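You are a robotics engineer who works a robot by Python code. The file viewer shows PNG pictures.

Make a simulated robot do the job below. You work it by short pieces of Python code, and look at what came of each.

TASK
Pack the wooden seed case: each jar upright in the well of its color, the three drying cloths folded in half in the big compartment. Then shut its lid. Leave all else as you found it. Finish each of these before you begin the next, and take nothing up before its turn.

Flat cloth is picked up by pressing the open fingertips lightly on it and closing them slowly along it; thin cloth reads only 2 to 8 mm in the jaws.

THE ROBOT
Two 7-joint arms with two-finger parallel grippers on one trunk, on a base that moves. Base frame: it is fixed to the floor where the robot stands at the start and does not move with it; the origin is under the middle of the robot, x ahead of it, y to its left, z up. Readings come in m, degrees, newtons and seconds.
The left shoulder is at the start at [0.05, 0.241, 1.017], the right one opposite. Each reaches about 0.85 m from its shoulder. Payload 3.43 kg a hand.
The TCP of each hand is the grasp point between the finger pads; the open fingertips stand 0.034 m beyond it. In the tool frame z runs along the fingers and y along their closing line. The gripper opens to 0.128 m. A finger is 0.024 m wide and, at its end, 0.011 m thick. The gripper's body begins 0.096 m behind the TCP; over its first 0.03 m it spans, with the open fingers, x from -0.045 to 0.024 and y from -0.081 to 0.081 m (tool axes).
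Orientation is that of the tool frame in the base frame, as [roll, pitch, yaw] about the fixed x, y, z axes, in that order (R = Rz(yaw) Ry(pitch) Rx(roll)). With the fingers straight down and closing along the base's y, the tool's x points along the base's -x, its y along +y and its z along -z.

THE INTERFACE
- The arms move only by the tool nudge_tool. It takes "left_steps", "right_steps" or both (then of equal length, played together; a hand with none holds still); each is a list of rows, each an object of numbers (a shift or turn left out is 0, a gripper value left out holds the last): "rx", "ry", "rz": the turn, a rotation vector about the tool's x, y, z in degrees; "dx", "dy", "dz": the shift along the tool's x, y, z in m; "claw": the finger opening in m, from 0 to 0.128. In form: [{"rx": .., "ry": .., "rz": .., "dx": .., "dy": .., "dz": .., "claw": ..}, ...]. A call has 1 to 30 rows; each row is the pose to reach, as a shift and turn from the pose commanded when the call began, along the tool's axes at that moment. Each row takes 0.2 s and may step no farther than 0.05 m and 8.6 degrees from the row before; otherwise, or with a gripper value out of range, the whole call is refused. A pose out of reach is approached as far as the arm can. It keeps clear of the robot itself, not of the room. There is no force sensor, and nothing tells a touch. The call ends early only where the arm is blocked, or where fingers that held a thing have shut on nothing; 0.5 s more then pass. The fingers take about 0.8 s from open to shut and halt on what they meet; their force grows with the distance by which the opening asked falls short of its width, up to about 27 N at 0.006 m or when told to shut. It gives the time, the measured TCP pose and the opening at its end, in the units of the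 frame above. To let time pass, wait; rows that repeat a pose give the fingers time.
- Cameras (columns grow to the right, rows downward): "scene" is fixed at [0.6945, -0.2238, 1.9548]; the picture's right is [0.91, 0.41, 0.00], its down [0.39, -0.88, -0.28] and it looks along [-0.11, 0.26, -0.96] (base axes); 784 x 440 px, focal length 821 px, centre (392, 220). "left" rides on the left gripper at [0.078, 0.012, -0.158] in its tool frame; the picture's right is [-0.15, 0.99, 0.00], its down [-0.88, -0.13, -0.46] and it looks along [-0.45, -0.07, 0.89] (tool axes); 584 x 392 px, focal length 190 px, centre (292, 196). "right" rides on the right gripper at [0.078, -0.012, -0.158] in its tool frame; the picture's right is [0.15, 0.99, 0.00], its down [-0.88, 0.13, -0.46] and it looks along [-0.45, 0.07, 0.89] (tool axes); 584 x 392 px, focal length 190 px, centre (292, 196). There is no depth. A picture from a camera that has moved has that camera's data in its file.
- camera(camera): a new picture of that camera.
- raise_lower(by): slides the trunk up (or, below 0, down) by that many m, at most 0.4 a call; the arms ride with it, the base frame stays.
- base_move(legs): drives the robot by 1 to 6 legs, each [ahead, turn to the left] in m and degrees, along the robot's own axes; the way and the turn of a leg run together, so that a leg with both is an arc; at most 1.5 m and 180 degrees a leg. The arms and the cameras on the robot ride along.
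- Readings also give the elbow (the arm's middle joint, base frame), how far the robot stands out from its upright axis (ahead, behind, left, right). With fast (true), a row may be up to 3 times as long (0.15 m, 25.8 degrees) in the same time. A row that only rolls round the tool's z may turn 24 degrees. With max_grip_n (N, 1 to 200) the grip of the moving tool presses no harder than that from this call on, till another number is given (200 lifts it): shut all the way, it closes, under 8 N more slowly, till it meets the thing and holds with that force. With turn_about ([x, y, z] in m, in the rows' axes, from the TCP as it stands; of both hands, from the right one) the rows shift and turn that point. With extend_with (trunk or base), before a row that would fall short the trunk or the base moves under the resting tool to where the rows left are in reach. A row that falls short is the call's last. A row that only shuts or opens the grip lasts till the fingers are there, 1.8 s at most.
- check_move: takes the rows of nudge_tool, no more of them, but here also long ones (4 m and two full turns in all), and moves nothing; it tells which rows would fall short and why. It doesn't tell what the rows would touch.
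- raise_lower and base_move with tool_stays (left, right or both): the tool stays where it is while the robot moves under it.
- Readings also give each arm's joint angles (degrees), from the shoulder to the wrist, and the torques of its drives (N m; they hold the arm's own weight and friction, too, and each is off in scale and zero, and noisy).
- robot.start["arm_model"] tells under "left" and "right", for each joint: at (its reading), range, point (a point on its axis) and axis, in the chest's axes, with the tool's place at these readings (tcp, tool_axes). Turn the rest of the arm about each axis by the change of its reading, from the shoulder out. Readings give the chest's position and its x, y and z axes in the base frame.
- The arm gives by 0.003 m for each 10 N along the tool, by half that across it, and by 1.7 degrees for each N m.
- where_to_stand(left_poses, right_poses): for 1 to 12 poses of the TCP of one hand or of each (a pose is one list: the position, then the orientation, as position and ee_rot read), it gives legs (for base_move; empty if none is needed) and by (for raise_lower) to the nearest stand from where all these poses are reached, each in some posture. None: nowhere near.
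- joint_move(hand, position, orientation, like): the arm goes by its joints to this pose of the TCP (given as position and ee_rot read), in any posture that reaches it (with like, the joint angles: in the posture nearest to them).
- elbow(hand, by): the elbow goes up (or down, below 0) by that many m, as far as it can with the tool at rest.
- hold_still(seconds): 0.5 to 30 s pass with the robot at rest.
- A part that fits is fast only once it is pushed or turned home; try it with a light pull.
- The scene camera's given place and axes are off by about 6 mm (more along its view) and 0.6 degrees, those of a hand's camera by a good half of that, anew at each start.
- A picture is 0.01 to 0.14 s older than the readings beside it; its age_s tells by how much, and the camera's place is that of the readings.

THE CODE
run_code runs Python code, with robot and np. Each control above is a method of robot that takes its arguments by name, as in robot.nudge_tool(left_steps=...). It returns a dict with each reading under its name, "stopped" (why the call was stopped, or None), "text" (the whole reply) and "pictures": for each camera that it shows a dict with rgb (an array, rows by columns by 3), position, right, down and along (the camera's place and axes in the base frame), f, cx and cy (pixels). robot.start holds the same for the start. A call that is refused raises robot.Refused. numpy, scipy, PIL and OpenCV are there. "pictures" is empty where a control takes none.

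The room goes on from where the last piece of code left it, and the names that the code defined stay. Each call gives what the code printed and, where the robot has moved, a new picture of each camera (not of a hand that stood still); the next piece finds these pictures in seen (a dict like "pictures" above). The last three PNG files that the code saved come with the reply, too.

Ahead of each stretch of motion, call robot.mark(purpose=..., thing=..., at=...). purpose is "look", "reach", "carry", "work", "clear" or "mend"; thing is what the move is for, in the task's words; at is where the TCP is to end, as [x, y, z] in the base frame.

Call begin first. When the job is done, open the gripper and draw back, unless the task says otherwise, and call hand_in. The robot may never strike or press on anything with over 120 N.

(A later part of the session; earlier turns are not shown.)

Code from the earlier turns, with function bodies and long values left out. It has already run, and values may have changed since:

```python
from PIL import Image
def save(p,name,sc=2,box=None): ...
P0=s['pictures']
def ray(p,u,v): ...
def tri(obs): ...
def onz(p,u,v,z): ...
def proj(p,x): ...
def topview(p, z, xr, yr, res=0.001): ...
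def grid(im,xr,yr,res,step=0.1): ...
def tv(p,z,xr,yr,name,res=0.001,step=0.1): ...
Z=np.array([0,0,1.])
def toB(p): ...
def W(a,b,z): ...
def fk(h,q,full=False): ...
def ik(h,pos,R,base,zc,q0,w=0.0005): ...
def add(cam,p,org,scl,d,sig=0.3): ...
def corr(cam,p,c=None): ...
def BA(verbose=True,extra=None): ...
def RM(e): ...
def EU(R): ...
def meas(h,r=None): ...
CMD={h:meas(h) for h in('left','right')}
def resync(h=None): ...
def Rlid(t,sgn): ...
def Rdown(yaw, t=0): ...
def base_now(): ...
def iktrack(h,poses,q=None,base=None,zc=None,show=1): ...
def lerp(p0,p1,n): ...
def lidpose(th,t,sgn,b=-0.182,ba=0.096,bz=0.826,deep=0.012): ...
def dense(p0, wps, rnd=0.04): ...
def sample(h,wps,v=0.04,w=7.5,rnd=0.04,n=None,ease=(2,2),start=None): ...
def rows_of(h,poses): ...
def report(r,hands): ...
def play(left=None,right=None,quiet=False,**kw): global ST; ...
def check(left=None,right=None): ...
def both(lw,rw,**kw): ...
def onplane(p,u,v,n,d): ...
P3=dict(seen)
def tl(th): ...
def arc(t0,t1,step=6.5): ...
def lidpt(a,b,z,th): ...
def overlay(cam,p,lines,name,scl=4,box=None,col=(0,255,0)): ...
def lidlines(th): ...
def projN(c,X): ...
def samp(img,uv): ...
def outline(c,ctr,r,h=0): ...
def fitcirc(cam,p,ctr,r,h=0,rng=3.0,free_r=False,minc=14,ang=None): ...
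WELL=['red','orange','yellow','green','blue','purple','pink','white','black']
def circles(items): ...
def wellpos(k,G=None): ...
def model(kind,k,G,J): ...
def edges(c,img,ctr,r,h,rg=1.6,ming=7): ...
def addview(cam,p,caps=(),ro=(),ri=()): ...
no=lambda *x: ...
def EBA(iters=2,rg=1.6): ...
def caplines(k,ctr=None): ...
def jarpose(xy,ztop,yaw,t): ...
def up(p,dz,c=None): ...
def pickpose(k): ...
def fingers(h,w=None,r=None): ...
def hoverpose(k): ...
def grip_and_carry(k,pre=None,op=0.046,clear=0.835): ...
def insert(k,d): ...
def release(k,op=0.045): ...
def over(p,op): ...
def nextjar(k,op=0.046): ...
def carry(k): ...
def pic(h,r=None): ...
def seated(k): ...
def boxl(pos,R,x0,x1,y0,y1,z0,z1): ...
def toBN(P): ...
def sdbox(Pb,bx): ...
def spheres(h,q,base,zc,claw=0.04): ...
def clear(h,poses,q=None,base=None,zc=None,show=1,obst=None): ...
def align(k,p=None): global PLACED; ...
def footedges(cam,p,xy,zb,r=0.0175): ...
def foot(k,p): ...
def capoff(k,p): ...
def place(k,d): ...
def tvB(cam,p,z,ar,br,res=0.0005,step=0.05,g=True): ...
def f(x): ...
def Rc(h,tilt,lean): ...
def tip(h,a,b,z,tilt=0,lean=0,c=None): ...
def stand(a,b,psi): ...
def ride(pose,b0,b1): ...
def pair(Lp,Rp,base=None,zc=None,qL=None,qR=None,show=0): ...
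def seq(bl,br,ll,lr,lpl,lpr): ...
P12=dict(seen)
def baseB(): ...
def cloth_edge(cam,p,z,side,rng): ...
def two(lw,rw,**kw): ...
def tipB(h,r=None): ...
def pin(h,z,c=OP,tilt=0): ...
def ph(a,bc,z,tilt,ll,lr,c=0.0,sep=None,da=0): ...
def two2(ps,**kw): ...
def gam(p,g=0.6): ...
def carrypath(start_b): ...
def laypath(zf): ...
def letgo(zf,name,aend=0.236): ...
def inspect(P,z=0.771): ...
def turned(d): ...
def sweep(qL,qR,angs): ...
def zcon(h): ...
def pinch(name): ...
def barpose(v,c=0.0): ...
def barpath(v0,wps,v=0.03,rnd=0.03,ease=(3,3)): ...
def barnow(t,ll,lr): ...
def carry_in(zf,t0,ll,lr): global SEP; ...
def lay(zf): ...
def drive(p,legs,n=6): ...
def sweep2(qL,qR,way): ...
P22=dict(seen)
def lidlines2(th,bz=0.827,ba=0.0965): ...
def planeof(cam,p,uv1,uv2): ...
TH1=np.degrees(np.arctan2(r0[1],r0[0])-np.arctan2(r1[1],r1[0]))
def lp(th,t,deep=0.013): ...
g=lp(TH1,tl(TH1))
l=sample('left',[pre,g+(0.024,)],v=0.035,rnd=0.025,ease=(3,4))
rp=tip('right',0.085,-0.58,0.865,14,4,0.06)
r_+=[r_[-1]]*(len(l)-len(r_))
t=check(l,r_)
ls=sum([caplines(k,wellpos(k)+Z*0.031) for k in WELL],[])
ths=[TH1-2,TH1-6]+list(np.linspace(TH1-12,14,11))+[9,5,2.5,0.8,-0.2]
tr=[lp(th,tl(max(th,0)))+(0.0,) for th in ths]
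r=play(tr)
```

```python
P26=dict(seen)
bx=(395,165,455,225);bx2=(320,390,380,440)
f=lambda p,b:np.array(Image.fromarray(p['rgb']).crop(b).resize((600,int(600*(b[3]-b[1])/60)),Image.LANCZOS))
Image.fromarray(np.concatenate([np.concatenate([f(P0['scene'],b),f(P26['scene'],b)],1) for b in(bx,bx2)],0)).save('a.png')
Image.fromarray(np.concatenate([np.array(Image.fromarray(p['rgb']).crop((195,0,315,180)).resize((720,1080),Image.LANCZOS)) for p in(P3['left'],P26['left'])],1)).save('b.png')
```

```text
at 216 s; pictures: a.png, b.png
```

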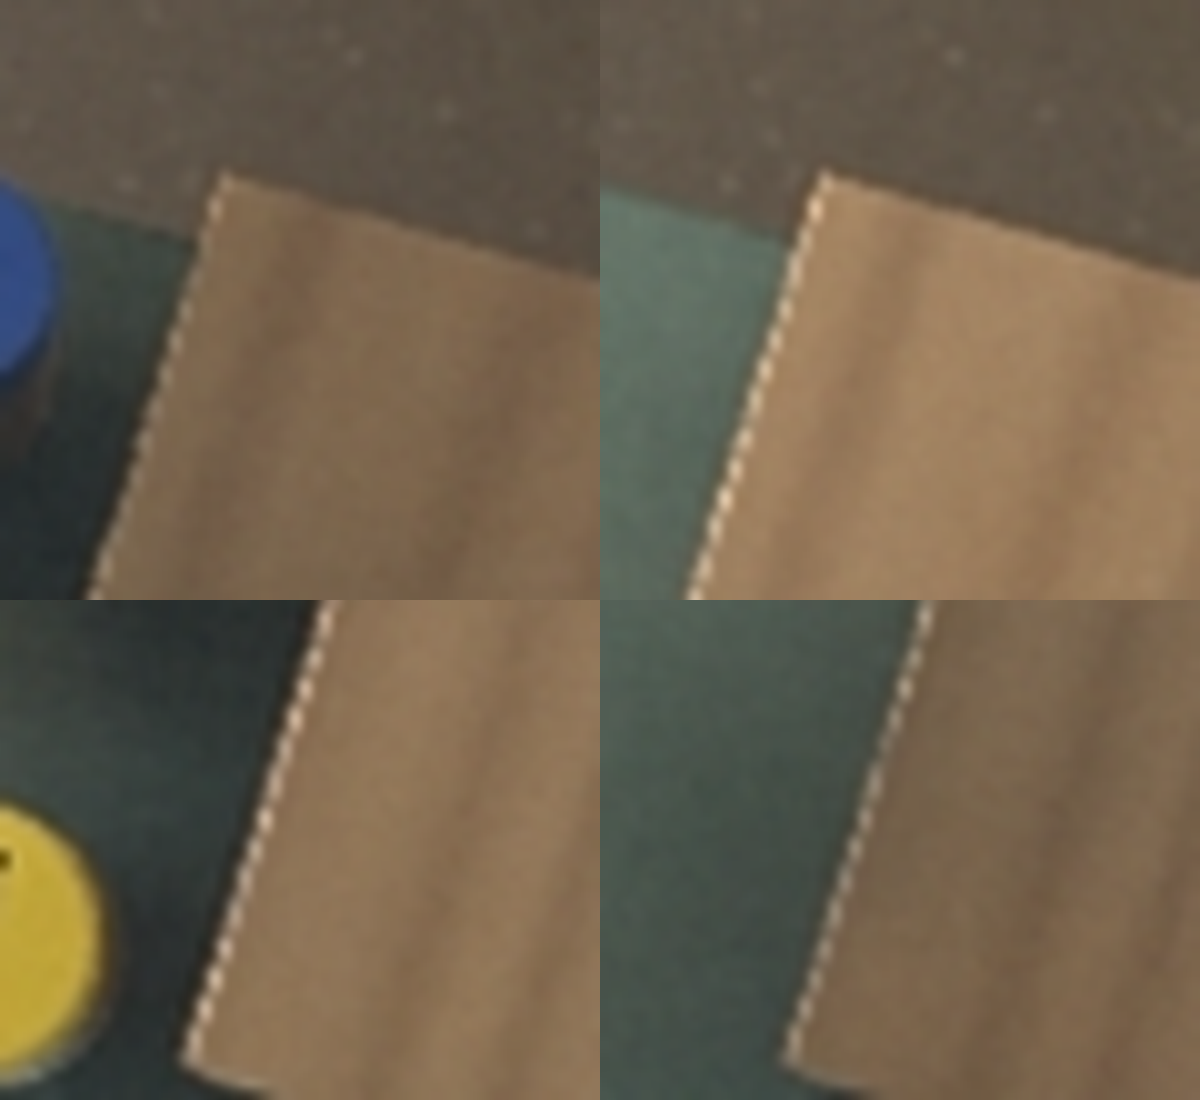

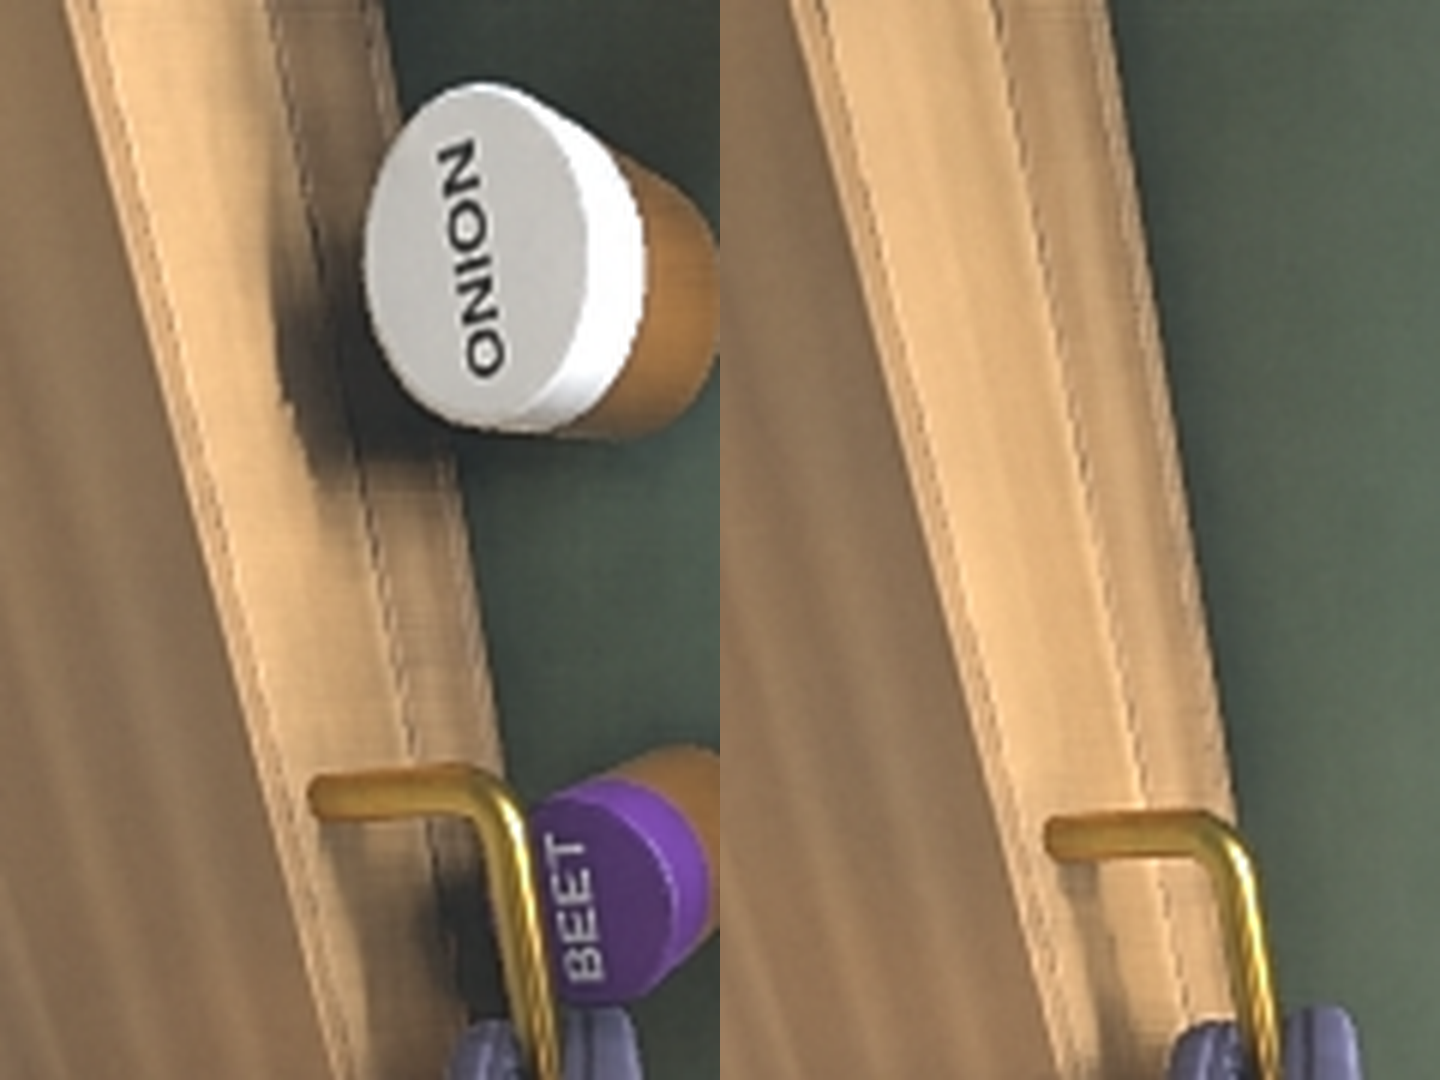

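```python
p,R=CMD['left'];m=meas('left')[0];zt=R[:,2]
endp=m-zt*0.075+Z*0.035
robot.mark(purpose="clear",thing="handle of the case's lid",at=list(endp))
tr=[(m,R,0.022),(m,R,0.022)]+[(m-zt*d_+Z*u,R,c) for d_,u,c in[(0.008,0,0.022),(0.024,0,0.022),(0.045,0.005,0.026),(0.062,0.018,0.045),(0.072,0.030,0.065),(0.075,0.035,0.08)]]
t=check(tr);print(t)
if 'every row' in t: r=play(tr,max_grip_n=200)
```

```text
every row is in reach
left B [ 0.0539 -0.1896  0.9481] err mm [-0.4 -0.6  0.1] deg [ 0.1 -0.1 -0.3] w 0.0795 q [132.8, 60.5, -111.8, 116.5, -78.0, 74.1, -58.2]
t 217.6 stopped None chest [0.2361, -0.476, 1.0149]
at 218 s; pictures: scene, left
```

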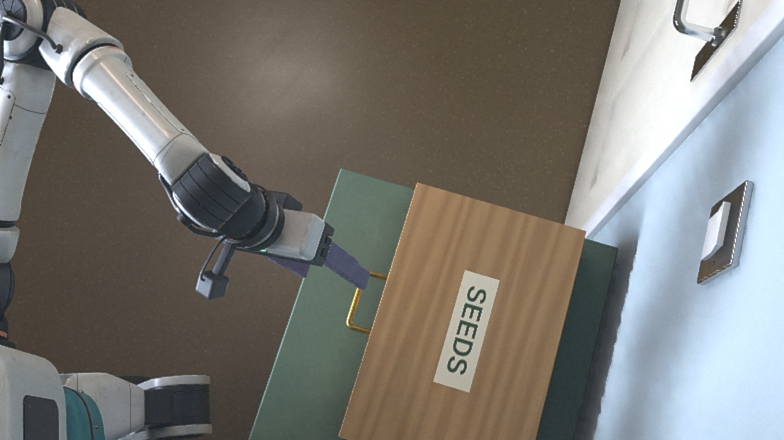

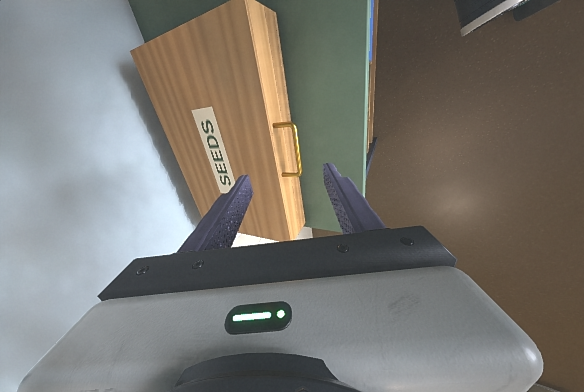

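Request:
hand_in()

```text
Handed in.
```

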